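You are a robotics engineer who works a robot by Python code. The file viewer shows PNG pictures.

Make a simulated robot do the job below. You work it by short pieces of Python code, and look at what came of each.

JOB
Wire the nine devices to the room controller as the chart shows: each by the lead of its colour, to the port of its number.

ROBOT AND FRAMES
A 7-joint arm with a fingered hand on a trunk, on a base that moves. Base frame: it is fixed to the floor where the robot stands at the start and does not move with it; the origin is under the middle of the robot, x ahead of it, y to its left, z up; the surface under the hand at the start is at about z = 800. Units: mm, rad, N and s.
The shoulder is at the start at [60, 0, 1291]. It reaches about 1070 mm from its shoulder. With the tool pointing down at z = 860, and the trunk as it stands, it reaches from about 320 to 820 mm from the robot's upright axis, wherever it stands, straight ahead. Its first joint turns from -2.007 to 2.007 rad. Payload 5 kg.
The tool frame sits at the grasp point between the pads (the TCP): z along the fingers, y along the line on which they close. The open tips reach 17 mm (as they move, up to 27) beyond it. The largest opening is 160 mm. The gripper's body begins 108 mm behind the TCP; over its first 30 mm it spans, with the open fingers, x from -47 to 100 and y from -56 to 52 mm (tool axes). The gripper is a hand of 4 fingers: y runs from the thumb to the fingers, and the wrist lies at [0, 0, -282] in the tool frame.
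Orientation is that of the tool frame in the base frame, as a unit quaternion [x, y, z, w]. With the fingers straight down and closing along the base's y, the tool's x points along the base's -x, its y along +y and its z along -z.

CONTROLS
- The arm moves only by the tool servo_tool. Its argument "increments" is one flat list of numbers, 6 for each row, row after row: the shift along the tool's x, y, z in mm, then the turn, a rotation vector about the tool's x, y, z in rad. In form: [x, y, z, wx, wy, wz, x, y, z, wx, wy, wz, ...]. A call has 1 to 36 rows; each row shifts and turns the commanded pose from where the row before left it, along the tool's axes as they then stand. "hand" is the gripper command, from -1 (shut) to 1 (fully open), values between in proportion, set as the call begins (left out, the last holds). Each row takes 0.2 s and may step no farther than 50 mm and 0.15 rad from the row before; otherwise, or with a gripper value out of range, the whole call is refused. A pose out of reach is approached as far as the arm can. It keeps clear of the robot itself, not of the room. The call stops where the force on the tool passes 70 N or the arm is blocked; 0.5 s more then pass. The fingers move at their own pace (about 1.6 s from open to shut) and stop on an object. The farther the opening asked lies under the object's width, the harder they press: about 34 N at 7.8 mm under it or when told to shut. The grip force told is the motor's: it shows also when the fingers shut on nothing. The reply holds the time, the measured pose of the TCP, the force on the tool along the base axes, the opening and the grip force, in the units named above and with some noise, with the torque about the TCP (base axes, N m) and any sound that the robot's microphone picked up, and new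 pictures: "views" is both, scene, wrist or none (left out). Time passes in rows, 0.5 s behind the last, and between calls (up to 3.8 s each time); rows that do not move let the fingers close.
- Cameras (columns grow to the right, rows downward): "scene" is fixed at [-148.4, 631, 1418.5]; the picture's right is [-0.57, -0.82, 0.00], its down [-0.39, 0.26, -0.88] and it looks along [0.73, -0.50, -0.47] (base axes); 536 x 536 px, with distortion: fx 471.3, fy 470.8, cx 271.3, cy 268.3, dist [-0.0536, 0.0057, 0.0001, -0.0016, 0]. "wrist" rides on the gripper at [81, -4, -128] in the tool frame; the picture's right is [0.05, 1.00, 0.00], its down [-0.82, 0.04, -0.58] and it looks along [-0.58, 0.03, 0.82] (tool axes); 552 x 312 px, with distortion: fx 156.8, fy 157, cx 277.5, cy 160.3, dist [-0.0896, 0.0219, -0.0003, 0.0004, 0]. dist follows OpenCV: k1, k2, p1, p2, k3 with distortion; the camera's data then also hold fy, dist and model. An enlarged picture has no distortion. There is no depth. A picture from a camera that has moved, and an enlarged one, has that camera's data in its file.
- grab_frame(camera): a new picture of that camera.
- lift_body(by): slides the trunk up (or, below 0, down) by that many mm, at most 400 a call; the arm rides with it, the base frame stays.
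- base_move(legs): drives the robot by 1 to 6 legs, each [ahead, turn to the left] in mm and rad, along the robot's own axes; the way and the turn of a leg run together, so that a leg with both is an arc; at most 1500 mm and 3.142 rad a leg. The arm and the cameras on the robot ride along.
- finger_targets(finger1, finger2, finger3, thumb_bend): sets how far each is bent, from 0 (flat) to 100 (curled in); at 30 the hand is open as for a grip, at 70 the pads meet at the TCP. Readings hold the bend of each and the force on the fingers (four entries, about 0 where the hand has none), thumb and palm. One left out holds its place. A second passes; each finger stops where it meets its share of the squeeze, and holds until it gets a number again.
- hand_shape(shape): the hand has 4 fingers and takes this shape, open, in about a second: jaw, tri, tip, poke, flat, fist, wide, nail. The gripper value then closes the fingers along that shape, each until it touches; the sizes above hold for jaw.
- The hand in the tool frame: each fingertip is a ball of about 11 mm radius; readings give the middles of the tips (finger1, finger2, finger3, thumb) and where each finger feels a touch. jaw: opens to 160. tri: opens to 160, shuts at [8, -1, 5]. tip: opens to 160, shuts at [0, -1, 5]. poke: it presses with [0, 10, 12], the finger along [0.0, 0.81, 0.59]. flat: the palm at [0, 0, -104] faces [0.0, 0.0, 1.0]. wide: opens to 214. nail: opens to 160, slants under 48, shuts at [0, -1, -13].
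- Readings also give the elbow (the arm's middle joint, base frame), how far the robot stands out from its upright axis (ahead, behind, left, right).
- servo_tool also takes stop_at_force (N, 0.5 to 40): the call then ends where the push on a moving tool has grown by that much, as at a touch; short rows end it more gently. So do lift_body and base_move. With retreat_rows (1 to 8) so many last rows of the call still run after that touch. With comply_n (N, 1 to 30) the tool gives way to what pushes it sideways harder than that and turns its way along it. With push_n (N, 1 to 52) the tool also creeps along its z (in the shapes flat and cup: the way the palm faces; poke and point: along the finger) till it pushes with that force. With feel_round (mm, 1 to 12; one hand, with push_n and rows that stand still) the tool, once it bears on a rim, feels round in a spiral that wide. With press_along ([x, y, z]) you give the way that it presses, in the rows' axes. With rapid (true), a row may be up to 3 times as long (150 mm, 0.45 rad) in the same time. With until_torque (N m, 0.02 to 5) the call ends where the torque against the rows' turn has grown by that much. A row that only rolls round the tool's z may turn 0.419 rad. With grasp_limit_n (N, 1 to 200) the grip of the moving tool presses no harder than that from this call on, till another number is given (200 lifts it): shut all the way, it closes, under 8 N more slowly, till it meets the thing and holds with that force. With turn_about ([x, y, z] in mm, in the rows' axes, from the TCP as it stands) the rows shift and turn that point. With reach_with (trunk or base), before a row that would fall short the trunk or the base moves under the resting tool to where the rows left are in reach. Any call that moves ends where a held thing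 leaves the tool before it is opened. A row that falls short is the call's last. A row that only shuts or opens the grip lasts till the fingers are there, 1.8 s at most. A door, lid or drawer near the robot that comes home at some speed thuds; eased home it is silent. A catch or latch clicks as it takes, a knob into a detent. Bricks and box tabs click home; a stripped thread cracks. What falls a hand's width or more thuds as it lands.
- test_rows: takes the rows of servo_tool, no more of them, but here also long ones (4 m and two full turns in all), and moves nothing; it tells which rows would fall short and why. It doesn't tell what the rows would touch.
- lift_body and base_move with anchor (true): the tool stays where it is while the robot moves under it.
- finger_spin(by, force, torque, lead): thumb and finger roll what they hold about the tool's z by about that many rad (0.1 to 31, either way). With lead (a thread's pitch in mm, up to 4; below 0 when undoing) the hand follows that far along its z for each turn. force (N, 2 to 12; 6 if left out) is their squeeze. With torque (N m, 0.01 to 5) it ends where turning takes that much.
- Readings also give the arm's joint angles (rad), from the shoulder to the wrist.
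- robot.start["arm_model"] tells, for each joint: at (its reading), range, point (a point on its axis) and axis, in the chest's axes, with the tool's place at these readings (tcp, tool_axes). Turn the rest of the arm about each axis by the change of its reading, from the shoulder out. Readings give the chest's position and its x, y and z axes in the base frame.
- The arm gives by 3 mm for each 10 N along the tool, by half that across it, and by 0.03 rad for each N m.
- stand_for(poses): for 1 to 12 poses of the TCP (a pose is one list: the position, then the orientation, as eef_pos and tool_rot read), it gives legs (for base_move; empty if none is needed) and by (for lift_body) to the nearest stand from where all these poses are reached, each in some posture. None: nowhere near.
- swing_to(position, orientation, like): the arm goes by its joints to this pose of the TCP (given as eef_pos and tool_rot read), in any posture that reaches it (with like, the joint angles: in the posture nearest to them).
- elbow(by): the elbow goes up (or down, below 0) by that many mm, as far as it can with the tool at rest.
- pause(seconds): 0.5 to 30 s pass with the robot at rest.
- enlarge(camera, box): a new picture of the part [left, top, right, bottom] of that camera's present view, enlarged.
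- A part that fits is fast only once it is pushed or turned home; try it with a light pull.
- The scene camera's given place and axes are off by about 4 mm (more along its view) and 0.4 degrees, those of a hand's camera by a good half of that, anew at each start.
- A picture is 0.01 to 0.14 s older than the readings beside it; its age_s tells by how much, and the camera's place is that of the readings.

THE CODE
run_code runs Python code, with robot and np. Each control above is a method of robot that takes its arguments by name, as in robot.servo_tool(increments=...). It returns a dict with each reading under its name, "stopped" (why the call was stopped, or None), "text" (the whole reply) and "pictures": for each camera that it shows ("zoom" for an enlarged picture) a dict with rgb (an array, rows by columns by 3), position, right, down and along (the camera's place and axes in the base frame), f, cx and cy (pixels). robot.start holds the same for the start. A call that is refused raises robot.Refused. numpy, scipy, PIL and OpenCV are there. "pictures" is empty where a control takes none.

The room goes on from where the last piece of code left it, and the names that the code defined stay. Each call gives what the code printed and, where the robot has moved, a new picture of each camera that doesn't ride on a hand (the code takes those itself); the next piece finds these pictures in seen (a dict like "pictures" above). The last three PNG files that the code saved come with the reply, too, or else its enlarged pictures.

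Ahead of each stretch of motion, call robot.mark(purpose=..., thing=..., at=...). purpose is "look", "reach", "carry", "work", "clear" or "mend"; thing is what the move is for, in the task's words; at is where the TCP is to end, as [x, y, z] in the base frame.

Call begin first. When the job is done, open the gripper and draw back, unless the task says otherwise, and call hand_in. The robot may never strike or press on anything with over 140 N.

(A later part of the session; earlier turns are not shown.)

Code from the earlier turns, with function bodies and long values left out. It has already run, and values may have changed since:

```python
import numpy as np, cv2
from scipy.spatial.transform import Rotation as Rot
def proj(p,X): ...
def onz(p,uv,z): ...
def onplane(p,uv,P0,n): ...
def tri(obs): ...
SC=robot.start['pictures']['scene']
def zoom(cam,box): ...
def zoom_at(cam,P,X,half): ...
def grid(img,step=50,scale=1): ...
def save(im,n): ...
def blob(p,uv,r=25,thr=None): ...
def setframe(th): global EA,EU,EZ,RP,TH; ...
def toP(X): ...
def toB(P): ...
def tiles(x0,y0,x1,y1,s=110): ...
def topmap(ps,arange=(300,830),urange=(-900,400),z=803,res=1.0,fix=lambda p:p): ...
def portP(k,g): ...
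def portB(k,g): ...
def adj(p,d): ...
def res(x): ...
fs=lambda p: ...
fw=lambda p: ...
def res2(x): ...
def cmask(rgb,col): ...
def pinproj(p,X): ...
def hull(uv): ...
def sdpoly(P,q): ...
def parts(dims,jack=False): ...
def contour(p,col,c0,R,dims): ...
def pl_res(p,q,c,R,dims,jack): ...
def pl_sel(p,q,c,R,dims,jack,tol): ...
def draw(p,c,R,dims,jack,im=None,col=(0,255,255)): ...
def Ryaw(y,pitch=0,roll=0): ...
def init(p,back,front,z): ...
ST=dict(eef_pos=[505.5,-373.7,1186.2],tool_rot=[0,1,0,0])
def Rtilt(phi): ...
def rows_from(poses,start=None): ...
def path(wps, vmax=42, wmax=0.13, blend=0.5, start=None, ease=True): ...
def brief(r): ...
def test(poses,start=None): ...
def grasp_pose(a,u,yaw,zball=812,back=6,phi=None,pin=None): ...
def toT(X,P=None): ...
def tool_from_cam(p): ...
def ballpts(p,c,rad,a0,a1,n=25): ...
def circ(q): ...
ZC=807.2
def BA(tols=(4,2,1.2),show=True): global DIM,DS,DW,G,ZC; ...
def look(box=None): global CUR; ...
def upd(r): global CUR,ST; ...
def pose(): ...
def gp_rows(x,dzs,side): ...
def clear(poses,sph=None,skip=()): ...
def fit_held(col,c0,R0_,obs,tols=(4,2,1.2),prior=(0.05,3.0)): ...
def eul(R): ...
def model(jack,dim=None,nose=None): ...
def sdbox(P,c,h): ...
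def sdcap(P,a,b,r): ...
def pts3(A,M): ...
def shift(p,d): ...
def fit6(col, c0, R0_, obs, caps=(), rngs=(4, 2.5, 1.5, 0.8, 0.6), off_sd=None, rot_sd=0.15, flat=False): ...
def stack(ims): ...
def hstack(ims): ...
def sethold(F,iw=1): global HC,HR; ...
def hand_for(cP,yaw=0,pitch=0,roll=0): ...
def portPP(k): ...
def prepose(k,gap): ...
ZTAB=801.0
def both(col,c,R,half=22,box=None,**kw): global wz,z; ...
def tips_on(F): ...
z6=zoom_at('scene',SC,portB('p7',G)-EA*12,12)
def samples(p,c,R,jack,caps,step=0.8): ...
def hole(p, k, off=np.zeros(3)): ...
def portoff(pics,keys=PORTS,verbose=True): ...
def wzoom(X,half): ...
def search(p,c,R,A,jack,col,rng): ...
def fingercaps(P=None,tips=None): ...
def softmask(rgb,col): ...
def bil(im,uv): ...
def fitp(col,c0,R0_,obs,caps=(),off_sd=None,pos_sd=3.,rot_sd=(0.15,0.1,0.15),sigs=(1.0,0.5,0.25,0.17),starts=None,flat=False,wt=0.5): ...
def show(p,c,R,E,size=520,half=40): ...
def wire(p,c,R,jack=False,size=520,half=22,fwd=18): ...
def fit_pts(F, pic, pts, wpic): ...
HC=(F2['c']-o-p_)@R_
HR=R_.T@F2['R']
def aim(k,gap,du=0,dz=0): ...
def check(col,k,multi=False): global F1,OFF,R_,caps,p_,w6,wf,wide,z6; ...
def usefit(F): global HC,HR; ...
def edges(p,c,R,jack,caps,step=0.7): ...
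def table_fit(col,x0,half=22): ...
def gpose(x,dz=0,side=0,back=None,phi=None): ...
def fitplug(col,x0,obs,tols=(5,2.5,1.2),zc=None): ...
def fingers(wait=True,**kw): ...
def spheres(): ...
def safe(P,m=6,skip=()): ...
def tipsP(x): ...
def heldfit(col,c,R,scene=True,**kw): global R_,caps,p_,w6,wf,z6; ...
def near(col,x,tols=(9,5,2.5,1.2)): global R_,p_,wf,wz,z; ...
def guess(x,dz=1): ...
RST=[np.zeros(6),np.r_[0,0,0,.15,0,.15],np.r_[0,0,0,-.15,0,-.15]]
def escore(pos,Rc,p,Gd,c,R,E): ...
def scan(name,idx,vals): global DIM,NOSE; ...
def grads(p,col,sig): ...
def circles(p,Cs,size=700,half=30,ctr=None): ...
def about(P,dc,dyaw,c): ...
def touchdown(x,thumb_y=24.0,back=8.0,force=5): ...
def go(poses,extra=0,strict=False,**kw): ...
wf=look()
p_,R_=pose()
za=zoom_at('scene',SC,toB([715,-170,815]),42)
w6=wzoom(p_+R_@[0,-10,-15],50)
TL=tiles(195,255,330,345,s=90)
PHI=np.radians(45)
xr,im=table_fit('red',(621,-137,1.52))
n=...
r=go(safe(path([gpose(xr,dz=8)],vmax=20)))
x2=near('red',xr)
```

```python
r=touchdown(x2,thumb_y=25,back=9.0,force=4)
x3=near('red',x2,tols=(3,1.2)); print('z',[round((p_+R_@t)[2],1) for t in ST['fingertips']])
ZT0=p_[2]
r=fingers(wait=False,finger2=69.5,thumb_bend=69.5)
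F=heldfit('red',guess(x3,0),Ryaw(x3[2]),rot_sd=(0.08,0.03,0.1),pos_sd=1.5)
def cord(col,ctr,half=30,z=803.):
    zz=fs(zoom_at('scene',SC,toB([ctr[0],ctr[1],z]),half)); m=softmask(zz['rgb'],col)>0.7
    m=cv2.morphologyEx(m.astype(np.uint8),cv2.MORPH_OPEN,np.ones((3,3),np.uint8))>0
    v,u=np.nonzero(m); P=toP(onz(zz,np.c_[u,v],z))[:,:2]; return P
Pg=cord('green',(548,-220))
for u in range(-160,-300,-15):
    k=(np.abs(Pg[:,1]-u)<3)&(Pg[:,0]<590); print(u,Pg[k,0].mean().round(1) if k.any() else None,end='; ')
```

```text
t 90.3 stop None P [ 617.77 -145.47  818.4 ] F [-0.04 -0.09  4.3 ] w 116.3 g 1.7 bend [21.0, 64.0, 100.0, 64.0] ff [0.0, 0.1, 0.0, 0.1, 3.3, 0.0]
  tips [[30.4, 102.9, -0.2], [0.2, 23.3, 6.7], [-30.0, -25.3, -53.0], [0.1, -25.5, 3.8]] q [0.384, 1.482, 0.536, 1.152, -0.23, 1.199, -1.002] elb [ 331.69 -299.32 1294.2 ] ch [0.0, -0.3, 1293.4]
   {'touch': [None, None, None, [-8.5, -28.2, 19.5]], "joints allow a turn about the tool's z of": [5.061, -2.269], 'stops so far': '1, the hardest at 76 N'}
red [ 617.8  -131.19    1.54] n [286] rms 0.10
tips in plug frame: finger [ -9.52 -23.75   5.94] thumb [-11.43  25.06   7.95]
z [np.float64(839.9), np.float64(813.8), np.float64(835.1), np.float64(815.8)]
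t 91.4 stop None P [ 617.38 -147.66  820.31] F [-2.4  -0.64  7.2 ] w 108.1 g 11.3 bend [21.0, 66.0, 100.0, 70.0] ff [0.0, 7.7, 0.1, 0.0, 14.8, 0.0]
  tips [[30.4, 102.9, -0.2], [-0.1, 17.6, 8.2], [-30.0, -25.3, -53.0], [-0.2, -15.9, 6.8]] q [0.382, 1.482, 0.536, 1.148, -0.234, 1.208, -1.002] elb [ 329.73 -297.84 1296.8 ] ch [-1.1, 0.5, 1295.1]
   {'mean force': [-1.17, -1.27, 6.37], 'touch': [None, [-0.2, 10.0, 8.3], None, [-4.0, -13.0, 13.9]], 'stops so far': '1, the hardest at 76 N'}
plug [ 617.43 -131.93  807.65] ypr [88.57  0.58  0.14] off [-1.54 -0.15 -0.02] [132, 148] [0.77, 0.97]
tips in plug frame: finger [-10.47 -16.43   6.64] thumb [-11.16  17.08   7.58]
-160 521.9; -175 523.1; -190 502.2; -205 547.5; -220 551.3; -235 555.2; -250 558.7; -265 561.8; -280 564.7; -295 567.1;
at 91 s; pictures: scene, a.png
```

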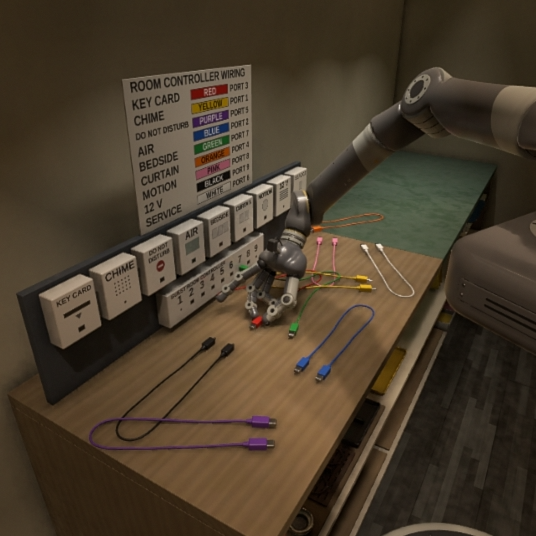

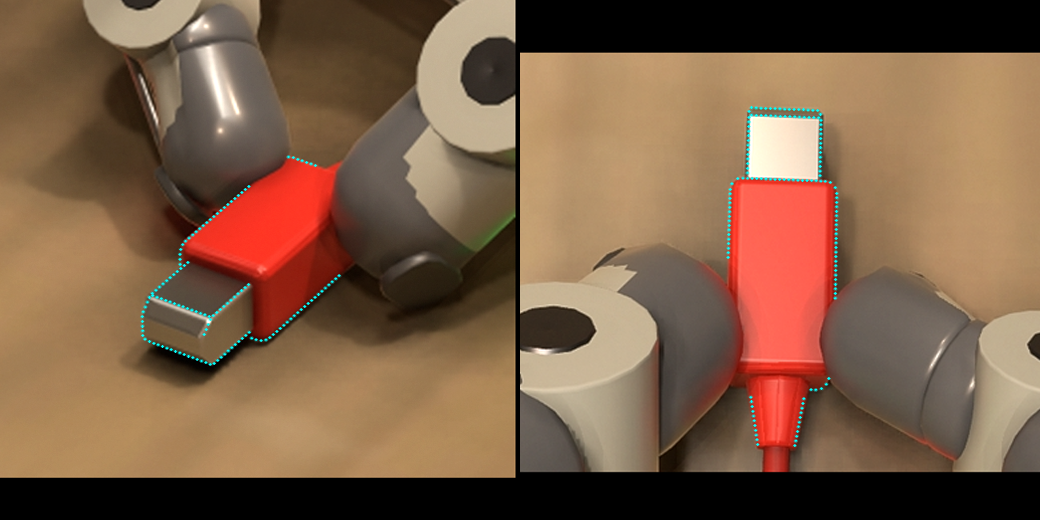

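```python
sethold(F); p_,R_=pose()
def hop(tgt,yaw,lift=11):
    p_,R_=pose(); t=np.array(ST['fingertips']); piv=p_+R_@((t[1]+t[3])/2); pP=toP(piv); y0=np.radians(eul(R_@HR)[0])
    dy=(yaw-y0+np.pi)%(2*np.pi)-np.pi; dc=toB([tgt[0]-pP[0],tgt[1]-pP[1],0]); dz=ZT0-p_[2]
    return [about((p_,R_),EZ*(dz+lift)+dc*0.08,dy*0.05,piv),about((p_,R_),EZ*(dz+lift+1)+dc*0.97,dy*0.97,piv),about((p_,R_),EZ*(dz+7)+dc,dy,piv)]
H=hop((549,-212),np.radians(65))
robot.mark(purpose='carry',thing='red lead, first plug: rest on a cord for a deeper grip',at=[float(v) for v in H[-1][0]])
r=go(safe(path(H,vmax=30,wmax=0.12)))
p_,R_=pose(); F=heldfit('red',p_+R_@HC,R_@HR,rot_sd=(0.1,0.05,0.1),pos_sd=1.5); i0=hstack(F['ims']); sethold(F); print(p_[2]-ZT0)
```

```text
{'panel': (34.7, 'f1tip', 0), 'table': (5.5, 'thtip', 5)}
t 93.1 stop None P [ 545.43 -216.2   824.35] F [ 1.52 -0.05  2.1 ] w 108.1 g 7.3 bend [21.0, 66.0, 100.0, 70.0] ff [0.0, 8.6, 0.0, 0.0, 7.1, 0.1]
  tips [[30.4, 102.9, -0.2], [-0.1, 17.6, 8.2], [-30.0, -25.3, -53.0], [-0.2, -15.9, 6.8]] q [0.723, 1.365, 0.555, 1.562, 0.016, 0.777, -0.88] elb [ 223.01 -376.14 1341.7 ] ch [-0.6, 0.7, 1295.1]
   {'touch': [None, [0.0, 9.8, 7.8], None, [-1.3, -5.3, 7.8]], "joints allow a turn about the tool's z of": [4.712, -2.793], 'stops so far': '1, the hardest at 76 N'}
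plug [ 552.37 -202.43  811.37] ypr [64.55 -0.27 -2.95] off [-1.41 -0.2  -0.33] [132, 147] [0.79, 0.97]
tips in plug frame: finger [-10.55 -16.46   6.09] thumb [-11.46  16.96   8.54]
5.951285040412586
at 93 s; pictures: scene, a.png
```

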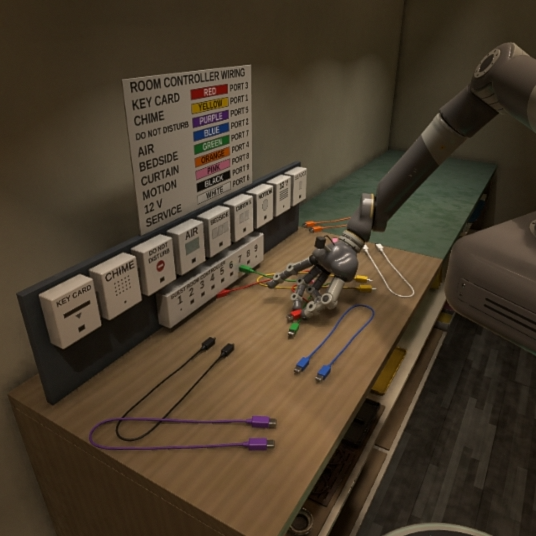

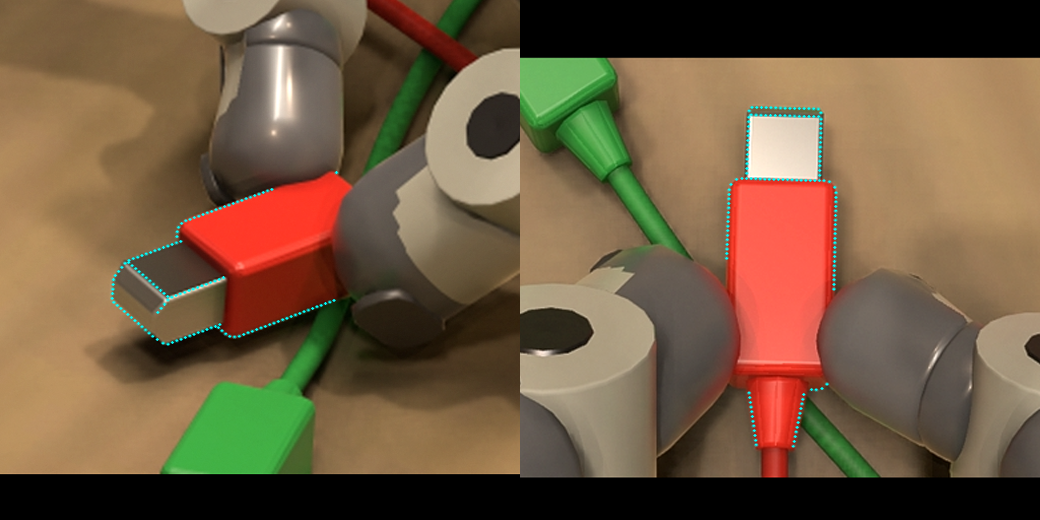

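```python
fw_=Ryaw(np.radians(64.5))[:,0]
r=go([(p_-EZ*d+fw_*d*0.2,R_) for d in(2,4,5.5,7,8)],stop_at_force=16)
p_,R_=pose(); print(p_[2]-ZT0); F=heldfit('red',F['c']-F['offs'][1],F['R'],rot_sd=(0.1,0.08,0.1),pos_sd=2); i0=hstack(F['ims'])
```

```text
t 94.6 stop stopped in row 5: the held thing left the tool; the commanded pose is now the measured one P [ 545.08 -214.47  820.9 ] F [-0.34 -0.72  1.3 ] w 108.1 g 9.2 bend [21.0, 66.0, 100.0, 70.0] ff [0.0, 8.4, 0.0, 0.0, 9.4, 0.0]
  tips [[30.4, 102.9, -0.2], [-0.1, 17.6, 8.2], [-30.0, -25.3, -53.0], [-0.2, -15.9, 6.8]] q [0.717, 1.374, 0.553, 1.55, 0.014, 0.787, -0.88] elb [ 225.63 -371.29 1337.1 ] ch [-0.7, 0.7, 1294.9]
   {'touch': [None, [-0.2, 10.4, 8.0], None, [-1.8, -9.5, 10.1]], "joints allow a turn about the tool's z of": [4.712, -2.793], 'stops so far': '1, the hardest at 76 N', 'stopped in row 5': 'the held thing left the tool; the commanded pose is now the measured one'}
Traceback (most recent call last):
  File "code69", line 3, in <module>
    r=go([(p_-EZ*d+fw_*d*0.2,R_) for d in(2,4,5.5,7,8)],stop_at_force=16)
  File "code63", line 7, in go
    if 'as much as was asked' not in r['stopped']: raise RuntimeError('STOPPED: '+r['stopped'])
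                                                   ^^^^^^^^^^^^^^^^^^^^^^^^^^^^^^^^^^^^^^^^^^^^
RuntimeError: STOPPED: stopped in row 5: the held thing left the tool; the commanded pose is now the measured one
at 95 s; pictures: scene
```

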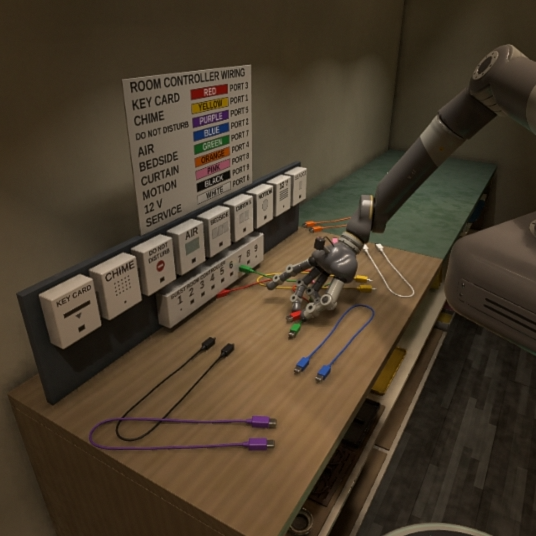

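```python
p_,R_=pose(); print(p_[2]-ZT0); F=heldfit('red',F['c']-F['offs'][1]-EZ*1,F['R'],rot_sd=(0.1,0.08,0.1),pos_sd=2,starts=[np.zeros(6),np.r_[0,0,-2,0,0,0],np.r_[0,0,0,0,.1,0]])
```

```text
2.4992854878342996
plug [ 552.41 -200.48  808.72] ypr [63.95 -0.45  0.41] off [-0.67 -0.39 -0.16] [131, 146] [0.8, 0.95]
tips in plug frame: finger [-10.54 -16.63   6.31] thumb [-11.79  16.87   7.11]
at 95 s; pictures: a.png
```

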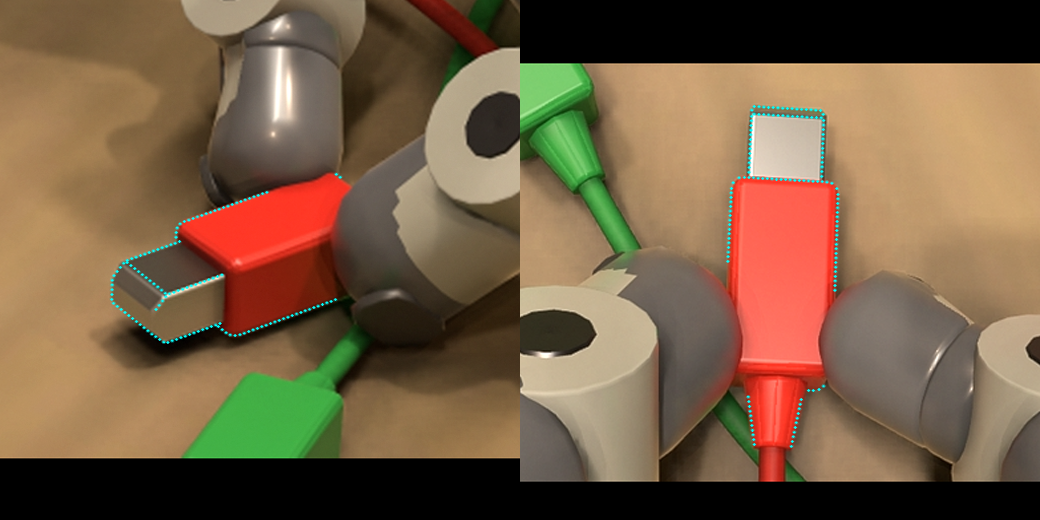

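```python
sethold(F)
def cordw(col,c,R,z=803.):
    pic=fw(wzoom(c,75)); m=cv2.morphologyEx((softmask(pic['rgb'],col)>0.75).astype(np.uint8),cv2.MORPH_OPEN,np.ones((3,3),np.uint8))>0
    v,u=np.nonzero(m); Q=((onz(pic,np.c_[u,v],z)-c)@R)[:,:2]; return Q
c=p_+R_@HC; Rp=R_@HR; Q=cordw('green',c,Rp); k=(np.abs(Q[:,0]+10)<32)&(np.abs(Q[:,1])<32); co=np.polyfit(Q[k,0],Q[k,1],1); print('cord y at x=-8:',np.polyval(co,-8),'slope',co[0])
dy=np.polyval(co,-8); d=Rp[:,1]*dy; d[2]=0; z0=ZT0-p_[2]
r=go(path([(p_+EZ*(z0+10.5)+d*0.1,R_),(p_+EZ*(z0+11)+d,R_),(p_+EZ*(z0+6.5)+d,R_)],vmax=8))
p_,R_=pose(); print(p_[2]-ZT0)
r=fingers(wait=False,finger2=65.5,thumb_bend=65.5)
p_,R_=pose(); F=heldfit('red',c+d+EZ*2.5,Rp,rot_sd=(0.1,0.1,0.1),pos_sd=2.5,starts=[np.zeros(6),np.r_[0,0,-1,0,.12,0]])
```

```text
cord y at x=-8: 12.1939518697734 slope 0.757696377145895
t 95.8 stop None P [ 533.9  -208.17  823.76] F [ 0.09 -0.04 -0.5 ] w 108.1 g 8.0 bend [21.0, 66.0, 100.0, 70.0] ff [0.0, 8.0, 0.1, 0.0, 7.7, 0.1]
  tips [[30.4, 102.9, -0.2], [-0.1, 17.6, 8.2], [-30.0, -25.3, -53.0], [-0.4, -17.0, 6.5]] q [0.74, 1.356, 0.557, 1.602, 0.023, 0.756, -0.883] elb [ 216.93 -376.15 1343.6 ] ch [0.2, -0.5, 1294.5]
   {'touch': [None, [0.6, 10.3, 7.3], None, [-1.0, -6.1, 7.3]], "joints allow a turn about the tool's z of": [4.887, -2.793], 'stops so far': '1, the hardest at 76 N'}
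5.352296241182216
t 96.8 stop None P [ 534.04 -208.16  823.75] F [-0.53 -0.42 -0.7 ] w 115.6 g 0.0 bend [21.0, 65.0, 100.0, 65.0] ff [0.1, 0.0, 0.0, 0.0, 0.1, 0.0]
  tips [[30.4, 102.9, -0.2], [0.2, 20.9, 6.2], [-30.0, -25.3, -53.0], [0.7, -24.4, 3.5]] q [0.74, 1.356, 0.557, 1.602, 0.023, 0.756, -0.883] elb [ 216.93 -376.15 1343.6 ] ch [0.3, -0.4, 1294.5]
   {'mean force': [0.16, 0.13, 0.23], 'stops so far': '1, the hardest at 76 N'}
plug [ 543.43 -190.14  814.14] ypr [77.69  5.33  2.86] off [ 0.62 -0.29 -0.26] [167, 183] [0.24, 0.12]
tips in plug frame: finger [-20.58 -16.54   4.01] thumb [-11.84  27.99   4.95]
at 97 s; pictures: scene, a.png
```

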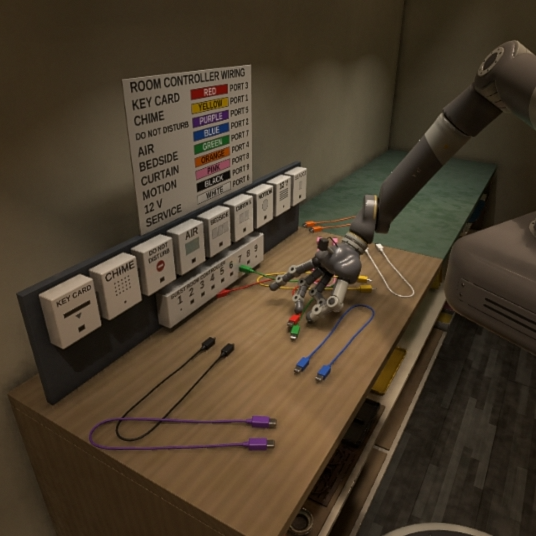

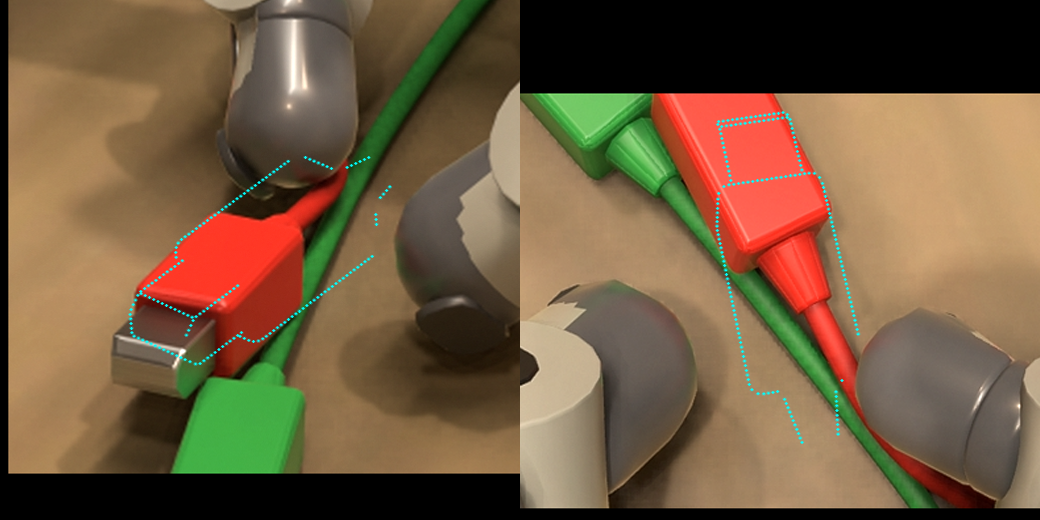

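```python
wf=look(); p_,R_=pose(); pw_=fw(w6)
zz=fs(zoom_at('scene',SC,toB([546,-172,807]),18))
x0=fitplug('red',(546,-175,1.65),[zz],tols=(10,6,3,1.5))
F=heldfit('red',toB([x0[0],x0[1],ZC]),Ryaw(x0[2]),rot_sd=(0.15,0.1,0.1),pos_sd=3,starts=[np.zeros(6),np.r_[0,0,1,.15,0,0]])
```

```text
red [ 549.43 -180.9     1.56] n [272] rms 0.28
plug [ 546.67 -177.75  811.55] ypr [94.14 -5.3   4.87] off [ 1.5   0.22 -0.85] [143, 202] [0.86, 0.4]
tips in plug frame: finger [-34.97  -6.19  10.91] thumb [-13.64  33.75   7.88]
at 97 s; pictures: a.png
```

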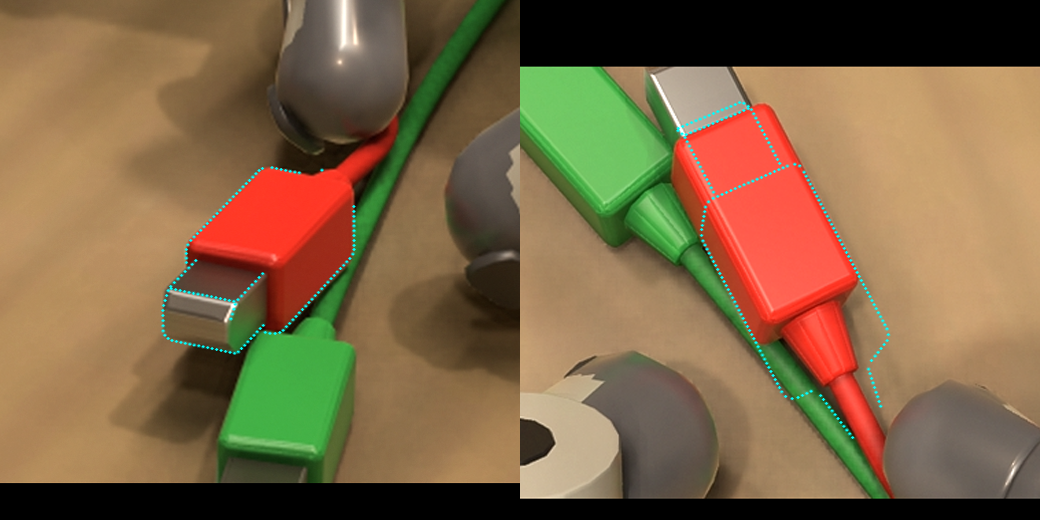

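```python
d=F['c']-fs(z6)['position']; d/=np.linalg.norm(d)
F=heldfit('red',F['c']-d*14,Ryaw(1.64),rot_sd=(0.15,0.15,0.1),pos_sd=4,starts=[np.zeros(6),np.r_[d*3,0,-.1,0],np.r_[-d*3,0,-.1,0]])
```

```text
plug [ 542.87 -170.28  817.06] ypr [93.86 -5.74  3.25] off [-1.   -0.41  0.36] [141, 207] [0.84, 0.9]
tips in plug frame: finger [-43.42  -7.62   7.59] thumb [-22.28  32.49   5.55]
at 97 s; pictures: a.png
```

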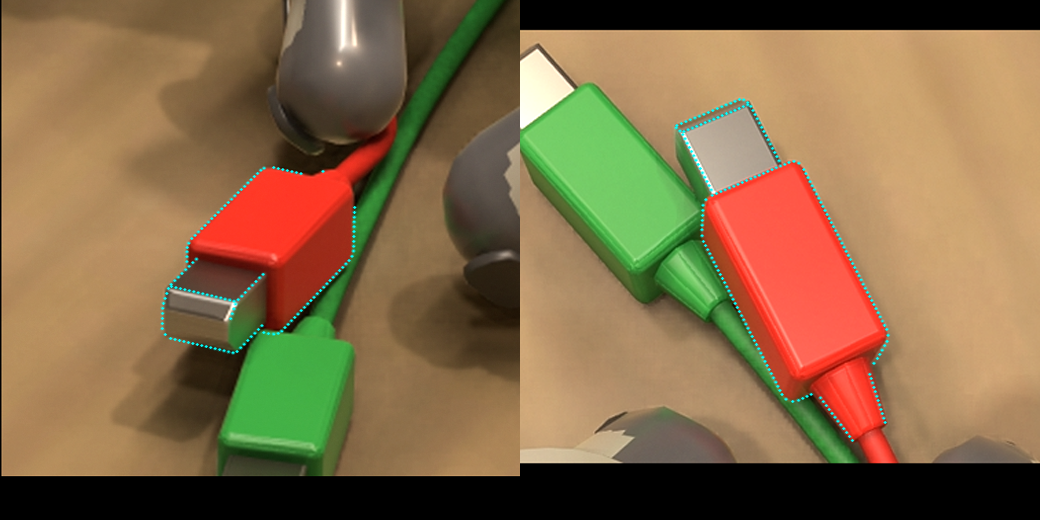

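```python
def around(c,Rp,back=9.,h=2.,side=0.,phi=None):
    y=np.radians(eul(Rp)[0]); Rn=Ryaw(y)@Rtilt(PHI if phi is None else phi); t=np.array(ST['fingertips']); mid=(t[1]+t[3])/2+[0,1,0]
    return c-Rp[:,0]*back+EZ*h+Rp[:,1]*side-Rn@mid,Rn
cw=F['c']-F['offs'][1]; Rp=F['R']
robot.mark(purpose='mend',thing='red lead, first plug, new grip',at=[float(v) for v in around(cw,Rp)[0]])
r=go(safe(path([around(cw,Rp,back=24,h=4),around(cw,Rp,back=9,h=3)],vmax=10,wmax=0.12)))
F=heldfit('red',F['c'],F['R'],rot_sd=(0.15,0.15,0.15),pos_sd=4,starts=[np.zeros(6),np.r_[0,0,-4,0,0,0],np.r_[EA*4-EZ*8,0,.1,0]])
```

```text
{'table': (4.4, 'f2tip', 5)}
t 98.7 stop None P [ 545.7  -182.51  821.47] F [ 0.02  1.21 -0.4 ] w 115.1 g 0.1 bend [21.0, 65.0, 100.0, 65.0] ff [0.0, 0.0, 0.0, 0.0, 0.0, 0.0]
  tips [[30.4, 102.9, -0.2], [0.2, 20.9, 6.2], [-30.0, -25.3, -53.0], [0.7, -24.4, 3.5]] q [0.487, 1.433, 0.508, 1.264, -0.312, 1.253, -1.14] elb [ 299.57 -327.41 1313.3 ] ch [0.5, -0.1, 1294.5]
   {"joints allow a turn about the tool's z of": [5.411, -2.094], 'stops so far': '1, the hardest at 76 N'}
plug [ 542.81 -167.49  817.16] ypr [107.76 -10.46  -4.18] off [ 0.12 -0.06  0.7 ] [137, 203] [0.61, 0.95]
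tips in plug frame: finger [-15.52 -19.85   2.17] thumb [-5.86 24.33  5.98]
at 99 s; pictures: scene, a.png
```

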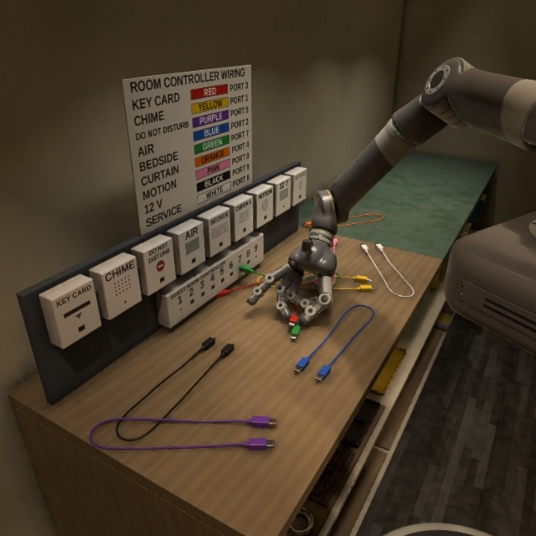

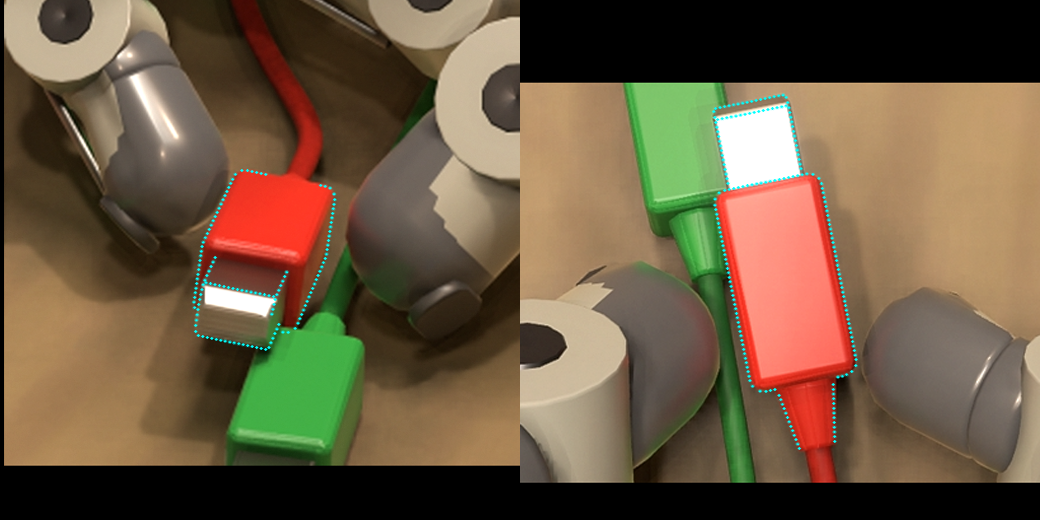

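```python
cw=F['c']-F['offs'][1]; Rp=F['R']
r=go(path([around(cw,Rp,back=8.5,h=0.8,phi=np.radians(49))],vmax=4,wmax=0.08),stop_at_force=6)
F=heldfit('red',F['c'],F['R'],rot_sd=(0.15,0.15,0.15),pos_sd=3)
f,t=[(p_+R_@ST['fingertips'][i]-(F['c']-F['offs'][1]))@F['R'] for i in(1,3)]
assert min(F['q'])>0.5 and -12<(f[0]+t[0])/2<-4 and (f[2]+t[2])/2<5.2
r=fingers(wait=False,finger1=0,finger2=82,thumb_bend=84)
F=heldfit('red',F['c'],F['R'],rot_sd=(0.15,0.1,0.15),pos_sd=3,starts=RST)
```

```text
t 100.1 stop None P [ 547.1  -177.65  818.54] F [ 1.09 -0.73 -0.3 ] w 115.1 g 0.1 bend [21.0, 65.0, 100.0, 65.0] ff [0.0, 0.0, 0.0, 0.0, 0.0, 0.0]
  tips [[30.4, 102.9, -0.2], [0.2, 20.9, 6.2], [-30.0, -25.3, -53.0], [0.7, -24.4, 3.5]] q [0.368, 1.543, 0.485, 0.998, -0.49, 1.607, -1.384] elb [ 330.31 -293.8  1271.2 ] ch [0.4, -0.3, 1294.5]
   {"joints allow a turn about the tool's z of": [5.585, -1.745], 'stops so far': '1, the hardest at 76 N'}
plug [ 543.13 -168.12  816.75] ypr [107.93 -10.2   -4.17] off [-0.53 -0.59  0.91] [137, 199] [0.64, 0.97]
tips in plug frame: finger [ -6.1  -21.    -1.76] thumb [-7.16 23.99  4.1 ]
t 101.2 stop None P [ 547.16 -177.9   818.71] F [-0.05  0.13 -0.2 ] w 105.0 g 26.7 bend [0.0, 56.0, 100.0, 80.0] ff [0.0, 27.3, 0.0, 0.0, 26.9, 0.0]
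  tips [[30.0, 126.4, -17.8], [0.3, 38.1, 10.0], [-30.0, -25.3, -53.0], [-0.2, 10.0, -16.5]] q [0.368, 1.543, 0.487, 1.0, -0.49, 1.606, -1.382] elb [ 330.31 -293.8  1271.2 ] ch [0.3, -0.3, 1294.5]
   {'mean force': [0.01, -0.08, 0.17], 'touch': [None, [-0.8, 34.0, 2.9], None, [-0.9, 19.5, -5.3]], 'stops so far': '1, the hardest at 76 N'}
plug [ 540.03 -171.92  819.42] ypr [116.43 -12.75  -3.47] off [ 0.69  0.35 -0.25] [122, 138] [0.2, 0.07]
tips in plug frame: finger [ -8.21 -42.89  -8.38] thumb [-19.83 -13.34  13.62]
at 102 s; pictures: scene, a.png
```

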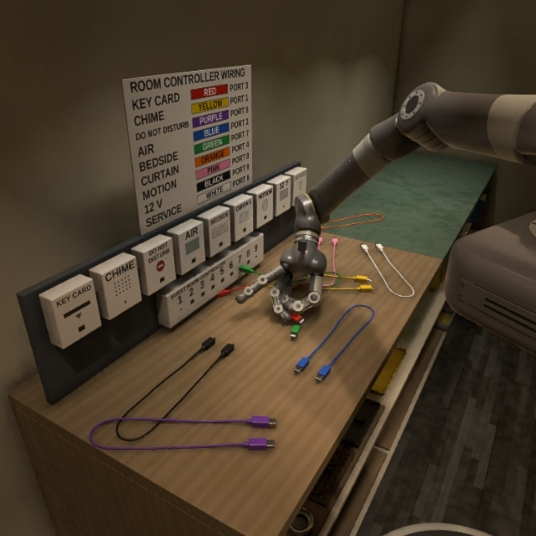

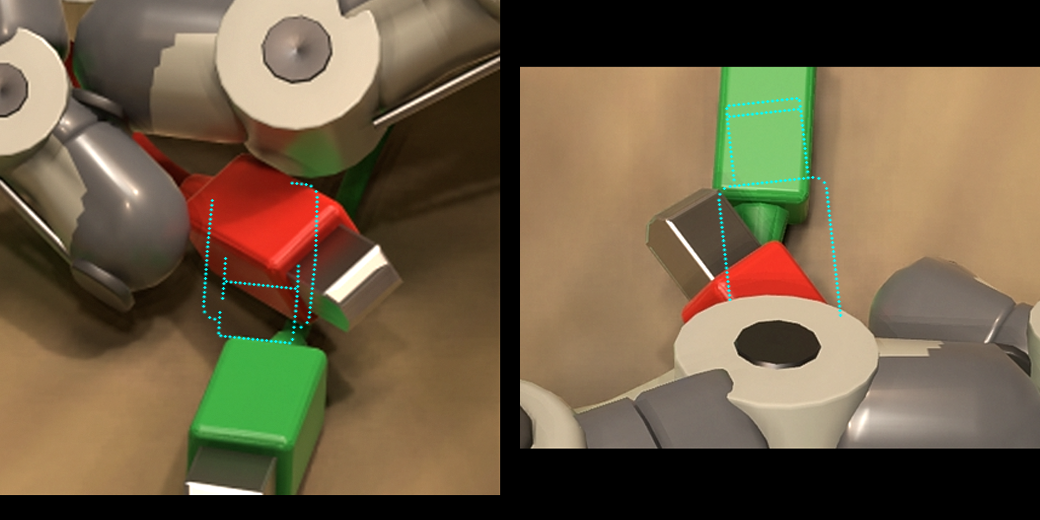

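```python
Fk=dict(c=cw,R=Ryaw(np.radians(108),np.radians(-10)))
r=fingers(wait=False,finger2=82,thumb_bend=73)
def held_guess(back=8,h=2,pitch_rel=None):
    p_,R_=pose(); f,t=np.array(ST['fingertips'][1]),np.array(ST['fingertips'][3]); ang=np.arctan2(f[2]-t[2],f[1]-t[1])
    Rr=Rot.from_rotvec([ang,0,0]).as_matrix()@Rtilt(PHI if pitch_rel is None else pitch_rel).T; mid=(f+t)/2+[0,0.8,0]
    return p_+R_@(mid+Rr@[back,0,-h]),R_@Rr
c0,R0g=held_guess(pitch_rel=np.radians(39))
F=heldfit('red',c0,R0g,rot_sd=(0.2,0.15,0.2),pos_sd=4,starts=RST)
```

```text
t 103.0 stop None P [ 547.11 -177.91  818.99] F [-0.13 -0.05  2.7 ] w 113.2 g 0.1 bend [0.0, 68.0, 100.0, 74.0] ff [0.1, 0.0, 0.0, 0.0, 0.0, 0.1]
  tips [[30.0, 126.4, -17.8], [-1.0, 14.2, 7.2], [-30.0, -25.3, -53.0], [-0.7, 1.5, -12.0]] q [0.368, 1.541, 0.485, 1.0, -0.49, 1.606, -1.382] elb [ 330.31 -293.8  1271.2 ] ch [0.2, -0.3, 1294.5]
   {'mean force': [0.37, -0.08, 2.01], 'stops so far': '1, the hardest at 76 N'}
plug [ 550.26 -177.07  820.43] ypr [140.31 -21.3   32.64] off [-0.62 -0.65  0.08] [84, 114] [0.09, 0.18]
tips in plug frame: finger [ -4.08 -12.37   1.01] thumb [-4.25 10.59  2.8 ]
at 103 s; pictures: scene, a.png
```

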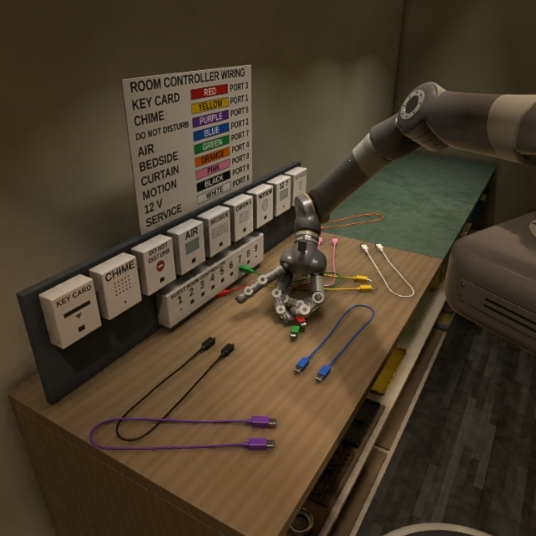

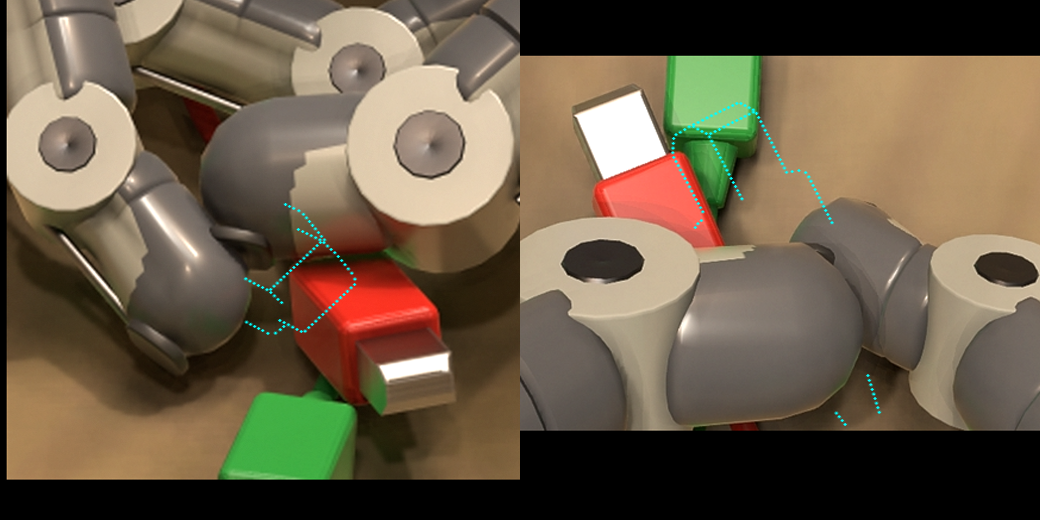

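```python
p_,R_=pose()
r=go(path([(p_+EZ*22,R_)],vmax=12))
r=fingers(finger2=64.5,thumb_bend=64)
wf=look(); p_,R_=pose()
z=zoom_at('scene',SC,toB([535,-165,810]),20); wz=wzoom(toB([535,-170,810]),65)
save(hstack([grid(z['rgb']),grid(wz['rgb'])]),'a.png')
```

```text
t 104.1 stop None P [ 547.72 -177.98  840.36] F [-0.01  0.22 -0.1 ] w 113.8 g 0.0 bend [0.0, 68.0, 100.0, 73.0] ff [0.1, 0.1, 0.0, 0.0, 0.1, 0.0]
  tips [[30.0, 126.4, -17.8], [-1.0, 14.2, 7.2], [-30.0, -25.3, -53.0], [-0.5, 0.9, -12.4]] q [0.38, 1.489, 0.492, 1.056, -0.482, 1.6, -1.368] elb [ 329.31 -298.97 1291.3 ] ch [0.3, -0.3, 1294.5]
   {"joints allow a turn about the tool's z of": [5.585, -1.745], 'stops so far': '1, the hardest at 76 N'}
t 105.2 stop None P [ 547.71 -177.93  840.  ] F [ 0.81 -0.16 -0.4 ] w 137.6 g 0.0 bend [0.0, 64.0, 100.0, 63.0] ff [0.0, 0.1, 0.0, 0.0, 0.1, 0.0]
  tips [[30.0, 126.4, -17.8], [0.1, 22.7, 7.4], [-30.0, -25.3, -53.0], [0.0, -22.4, 1.8]] q [0.38, 1.491, 0.492, 1.054, -0.482, 1.602, -1.37] elb [ 329.58 -298.65 1291.9 ] ch [0.3, -0.3, 1294.5]
   {'mean force': [-0.14, 0.12, -0.12], 'stops so far': '1, the hardest at 76 N'}
at 105 s; pictures: scene, a.png
```

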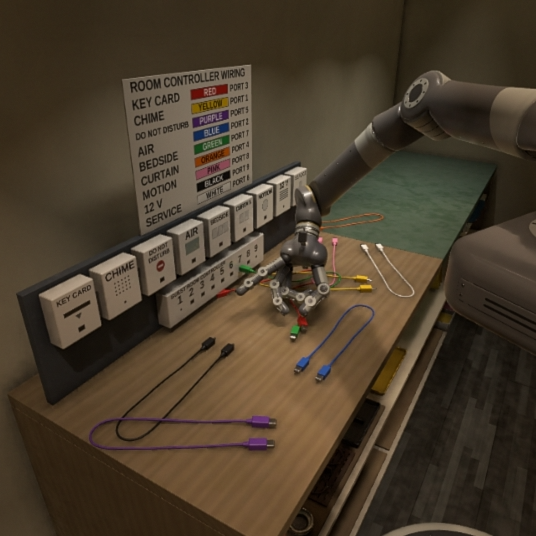

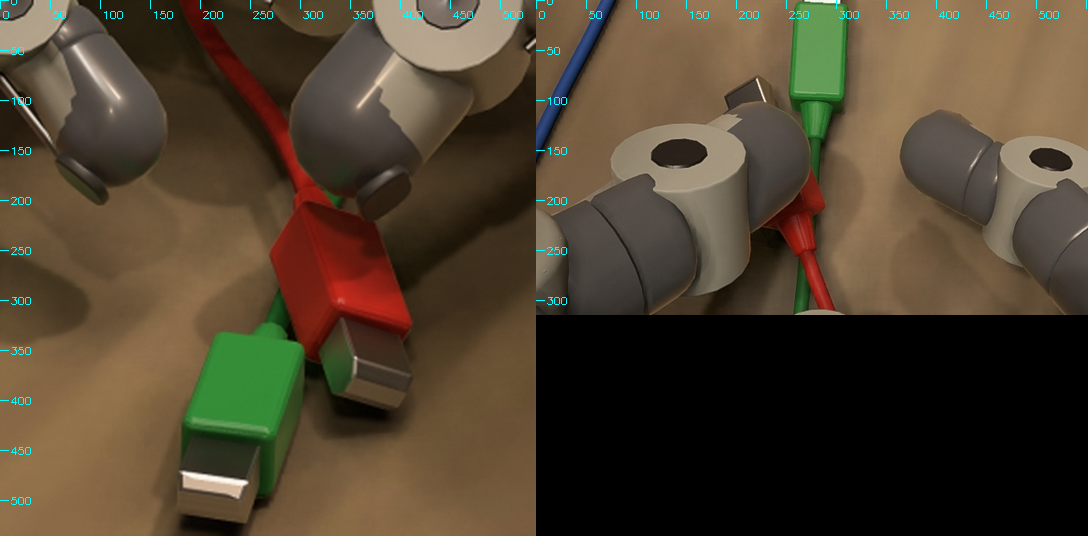

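```python
zz=fs(z); c0=(onz(zz,(330,225),812)+onz(zz,(358,345),809))/2
F=heldfit('red',c0,Ryaw(np.radians(130),0.0,-0.4),rot_sd=(0.25,0.2,0.25),pos_sd=4,starts=[np.zeros(6),np.r_[0,0,0,.15,0,0],np.r_[0,0,0,-.15,0,0],np.r_[0,0,0,0,.12,0]])
xg2,_=table_fit('green',(532,-146,1.8))
```

```text
plug [ 525.96 -178.39  811.35] ypr [129.85   4.68 -25.67] off [-0.99 -1.14 -0.21] [145, 89] [0.76, 0.71]
tips in plug frame: finger [-19.02 -44.38   3.15] thumb [-6.32 -7.41 26.35]
green [ 525.51 -141.63    1.86] n [242] rms 0.31
at 105 s; pictures: a.png
```

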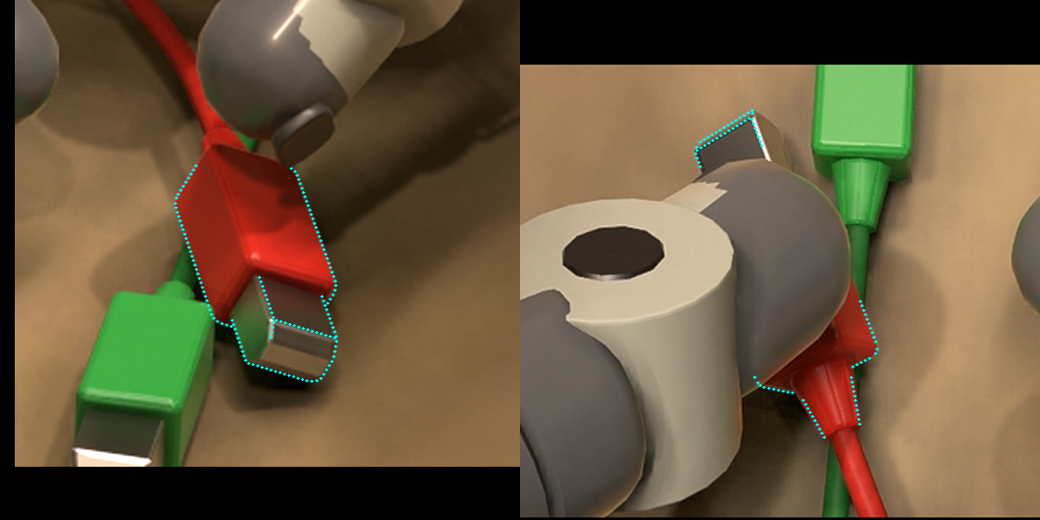

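```python
cw=F['c']-F['offs'][1]; Rp=Ryaw(np.radians(129.9))
def ar(dz,**k): return around(np.r_[cw[:2],ZTAB+13.6],Rp,back=8.5,h=dz,**k)
robot.mark(purpose='mend',thing='red lead, first plug, new grip',at=[float(v) for v in ar(0)[0]])
r=fingers(wait=False,finger2=63,thumb_bend=63)
r=go(safe(path([ar(19),ar(6)],vmax=12,wmax=0.12)))
F=heldfit('red',F['c'],F['R'],rot_sd=(0.1,0.1,0.1),pos_sd=3)
```

```text
t 106.1 stop None P [ 547.72 -177.93  840.1 ] F [-0.71 -0.11 -0.4 ] w 141.8 g 0.0 bend [0.0, 63.0, 100.0, 63.0] ff [0.0, 0.1, 0.0, 0.1, 0.0, 0.0]
  tips [[30.0, 126.4, -17.8], [0.1, 24.4, 6.3], [-30.0, -25.3, -53.0], [-0.1, -26.1, 3.9]] q [0.38, 1.491, 0.492, 1.054, -0.482, 1.602, -1.37] elb [ 329.58 -298.65 1291.9 ] ch [0.3, -0.3, 1294.5]
   {'mean force': [0.19, -0.21, 0.0], 'stops so far': '1, the hardest at 76 N'}
{'table': (6.4, 'thtip', 5)}
t 107.7 stop None P [ 534.31 -186.47  823.73] F [-0.21 -0.45  0.3 ] w 141.8 g 0.1 bend [0.0, 63.0, 100.0, 63.0] ff [0.0, 0.0, 0.0, 0.0, 0.0, 0.0]
  tips [[30.0, 126.4, -17.8], [0.1, 24.4, 6.3], [-30.0, -25.3, -53.0], [-0.1, -26.1, 3.9]] q [0.229, 1.536, 0.429, 0.902, -0.714, 1.787, -1.665] elb [ 368.82 -255.68 1272.1 ] ch [0.5, -0.2, 1294.5]
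   {"joints allow a turn about the tool's z of": [5.934, -1.396], 'stops so far': '1, the hardest at 76 N'}
plug [ 525.86 -178.21  811.8 ] ypr [129.68   5.42 -25.54] off [-0.42 -1.27 -0.01] [155, 192] [0.73, 0.88]
tips in plug frame: finger [ -8.51 -25.06  -4.36] thumb [-10.71  20.01  18.45]
at 108 s; pictures: scene, a.png
```

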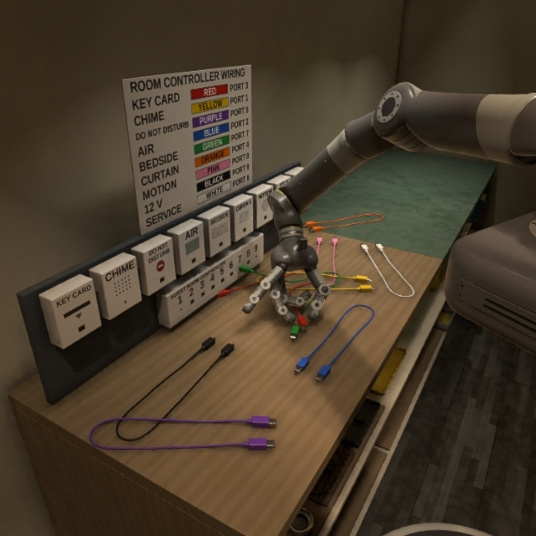

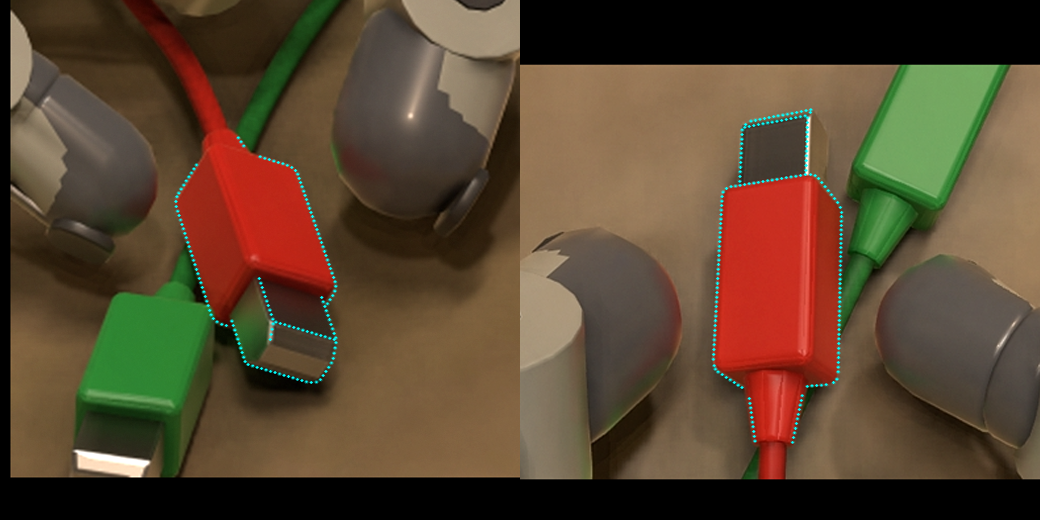

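```python
p_,R_=pose(); t=np.array(ST['fingertips']); mid=(t[1]+t[3])/2; piv=p_+R_@mid
Rn=Ryaw(np.radians(129.7),0,np.radians(2))@Rtilt(PHI); d=Rp[:,0]*1.5-Rp[:,1]*1.2
r=go([(piv+d*min(z_/4,1)-EZ*z_-Rn@mid,Rn) for z_ in(2.5,4.5,6,7,8)],stop_at_force=9)
print('z',[round((pose()[0]+pose()[1]@t)[2],1) for t in ST['fingertips']])
r=fingers(wait=False,finger2=69,thumb_bend=69)
F=heldfit('red',F['c'],Ryaw(np.radians(130),0.05,-0.25),rot_sd=(0.25,0.1,0.15),pos_sd=3,starts=[np.zeros(6),np.r_[0,0,0,.2,0,0],np.r_[0,0,0,-.2,0,0]])
```

```text
t 109.4 stop None P [ 535.05 -183.32  818.47] F [ 0.49 -1.78  4.4 ] w 141.8 g 1.9 bend [0.0, 63.0, 100.0, 63.0] ff [0.0, 3.3, 0.0, 0.0, 0.1, 0.0]
  tips [[30.0, 126.4, -17.8], [0.1, 23.8, 7.2], [-30.0, -25.3, -53.0], [-0.1, -26.1, 3.9]] q [0.204, 1.55, 0.415, 0.876, -0.723, 1.799, -1.642] elb [ 374.72 -247.62 1267.5 ] ch [0.1, -0.4, 1294.5]
   {'touch': [None, [-6.2, 21.7, 19.1], None, None], "joints allow a turn about the tool's z of": [5.76, -1.396], 'stops so far': '1, the hardest at 76 N'}
z [np.float64(848.4), np.float64(812.7), np.float64(835.7), np.float64(816.4)]
t 110.7 stop None P [ 534.2  -186.26  819.25] F [-2.69 -3.37  9.5 ] w 127.3 g 15.0 bend [0.0, 63.0, 100.0, 69.0] ff [0.0, 19.9, 0.1, 0.0, 10.7, 0.1]
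  tips [[30.0, 126.4, -17.8], [0.1, 22.4, 10.2], [-30.0, -25.3, -53.0], [0.1, -12.3, 2.1]] q [0.206, 1.548, 0.414, 0.876, -0.724, 1.806, -1.646] elb [ 371.74 -250.64 1266.6 ] ch [-1.0, -1.2, 1293.7]
   {'mean force': [0.91, -1.79, 7.85], 'touch': [None, [-3.7, 18.4, 15.3], None, [1.3, -2.4, 4.1]], 'stops so far': '1, the hardest at 76 N'}
plug [ 529.65 -173.19  810.54] ypr [128.61   4.09 -14.26] off [-1.03 -1.9   0.17] [122, 159] [0.55, 0.7]
tips in plug frame: finger [ -6.21 -18.39  -3.6 ] thumb [-13.16  13.36  11.  ]
at 112 s; pictures: scene, a.png
```

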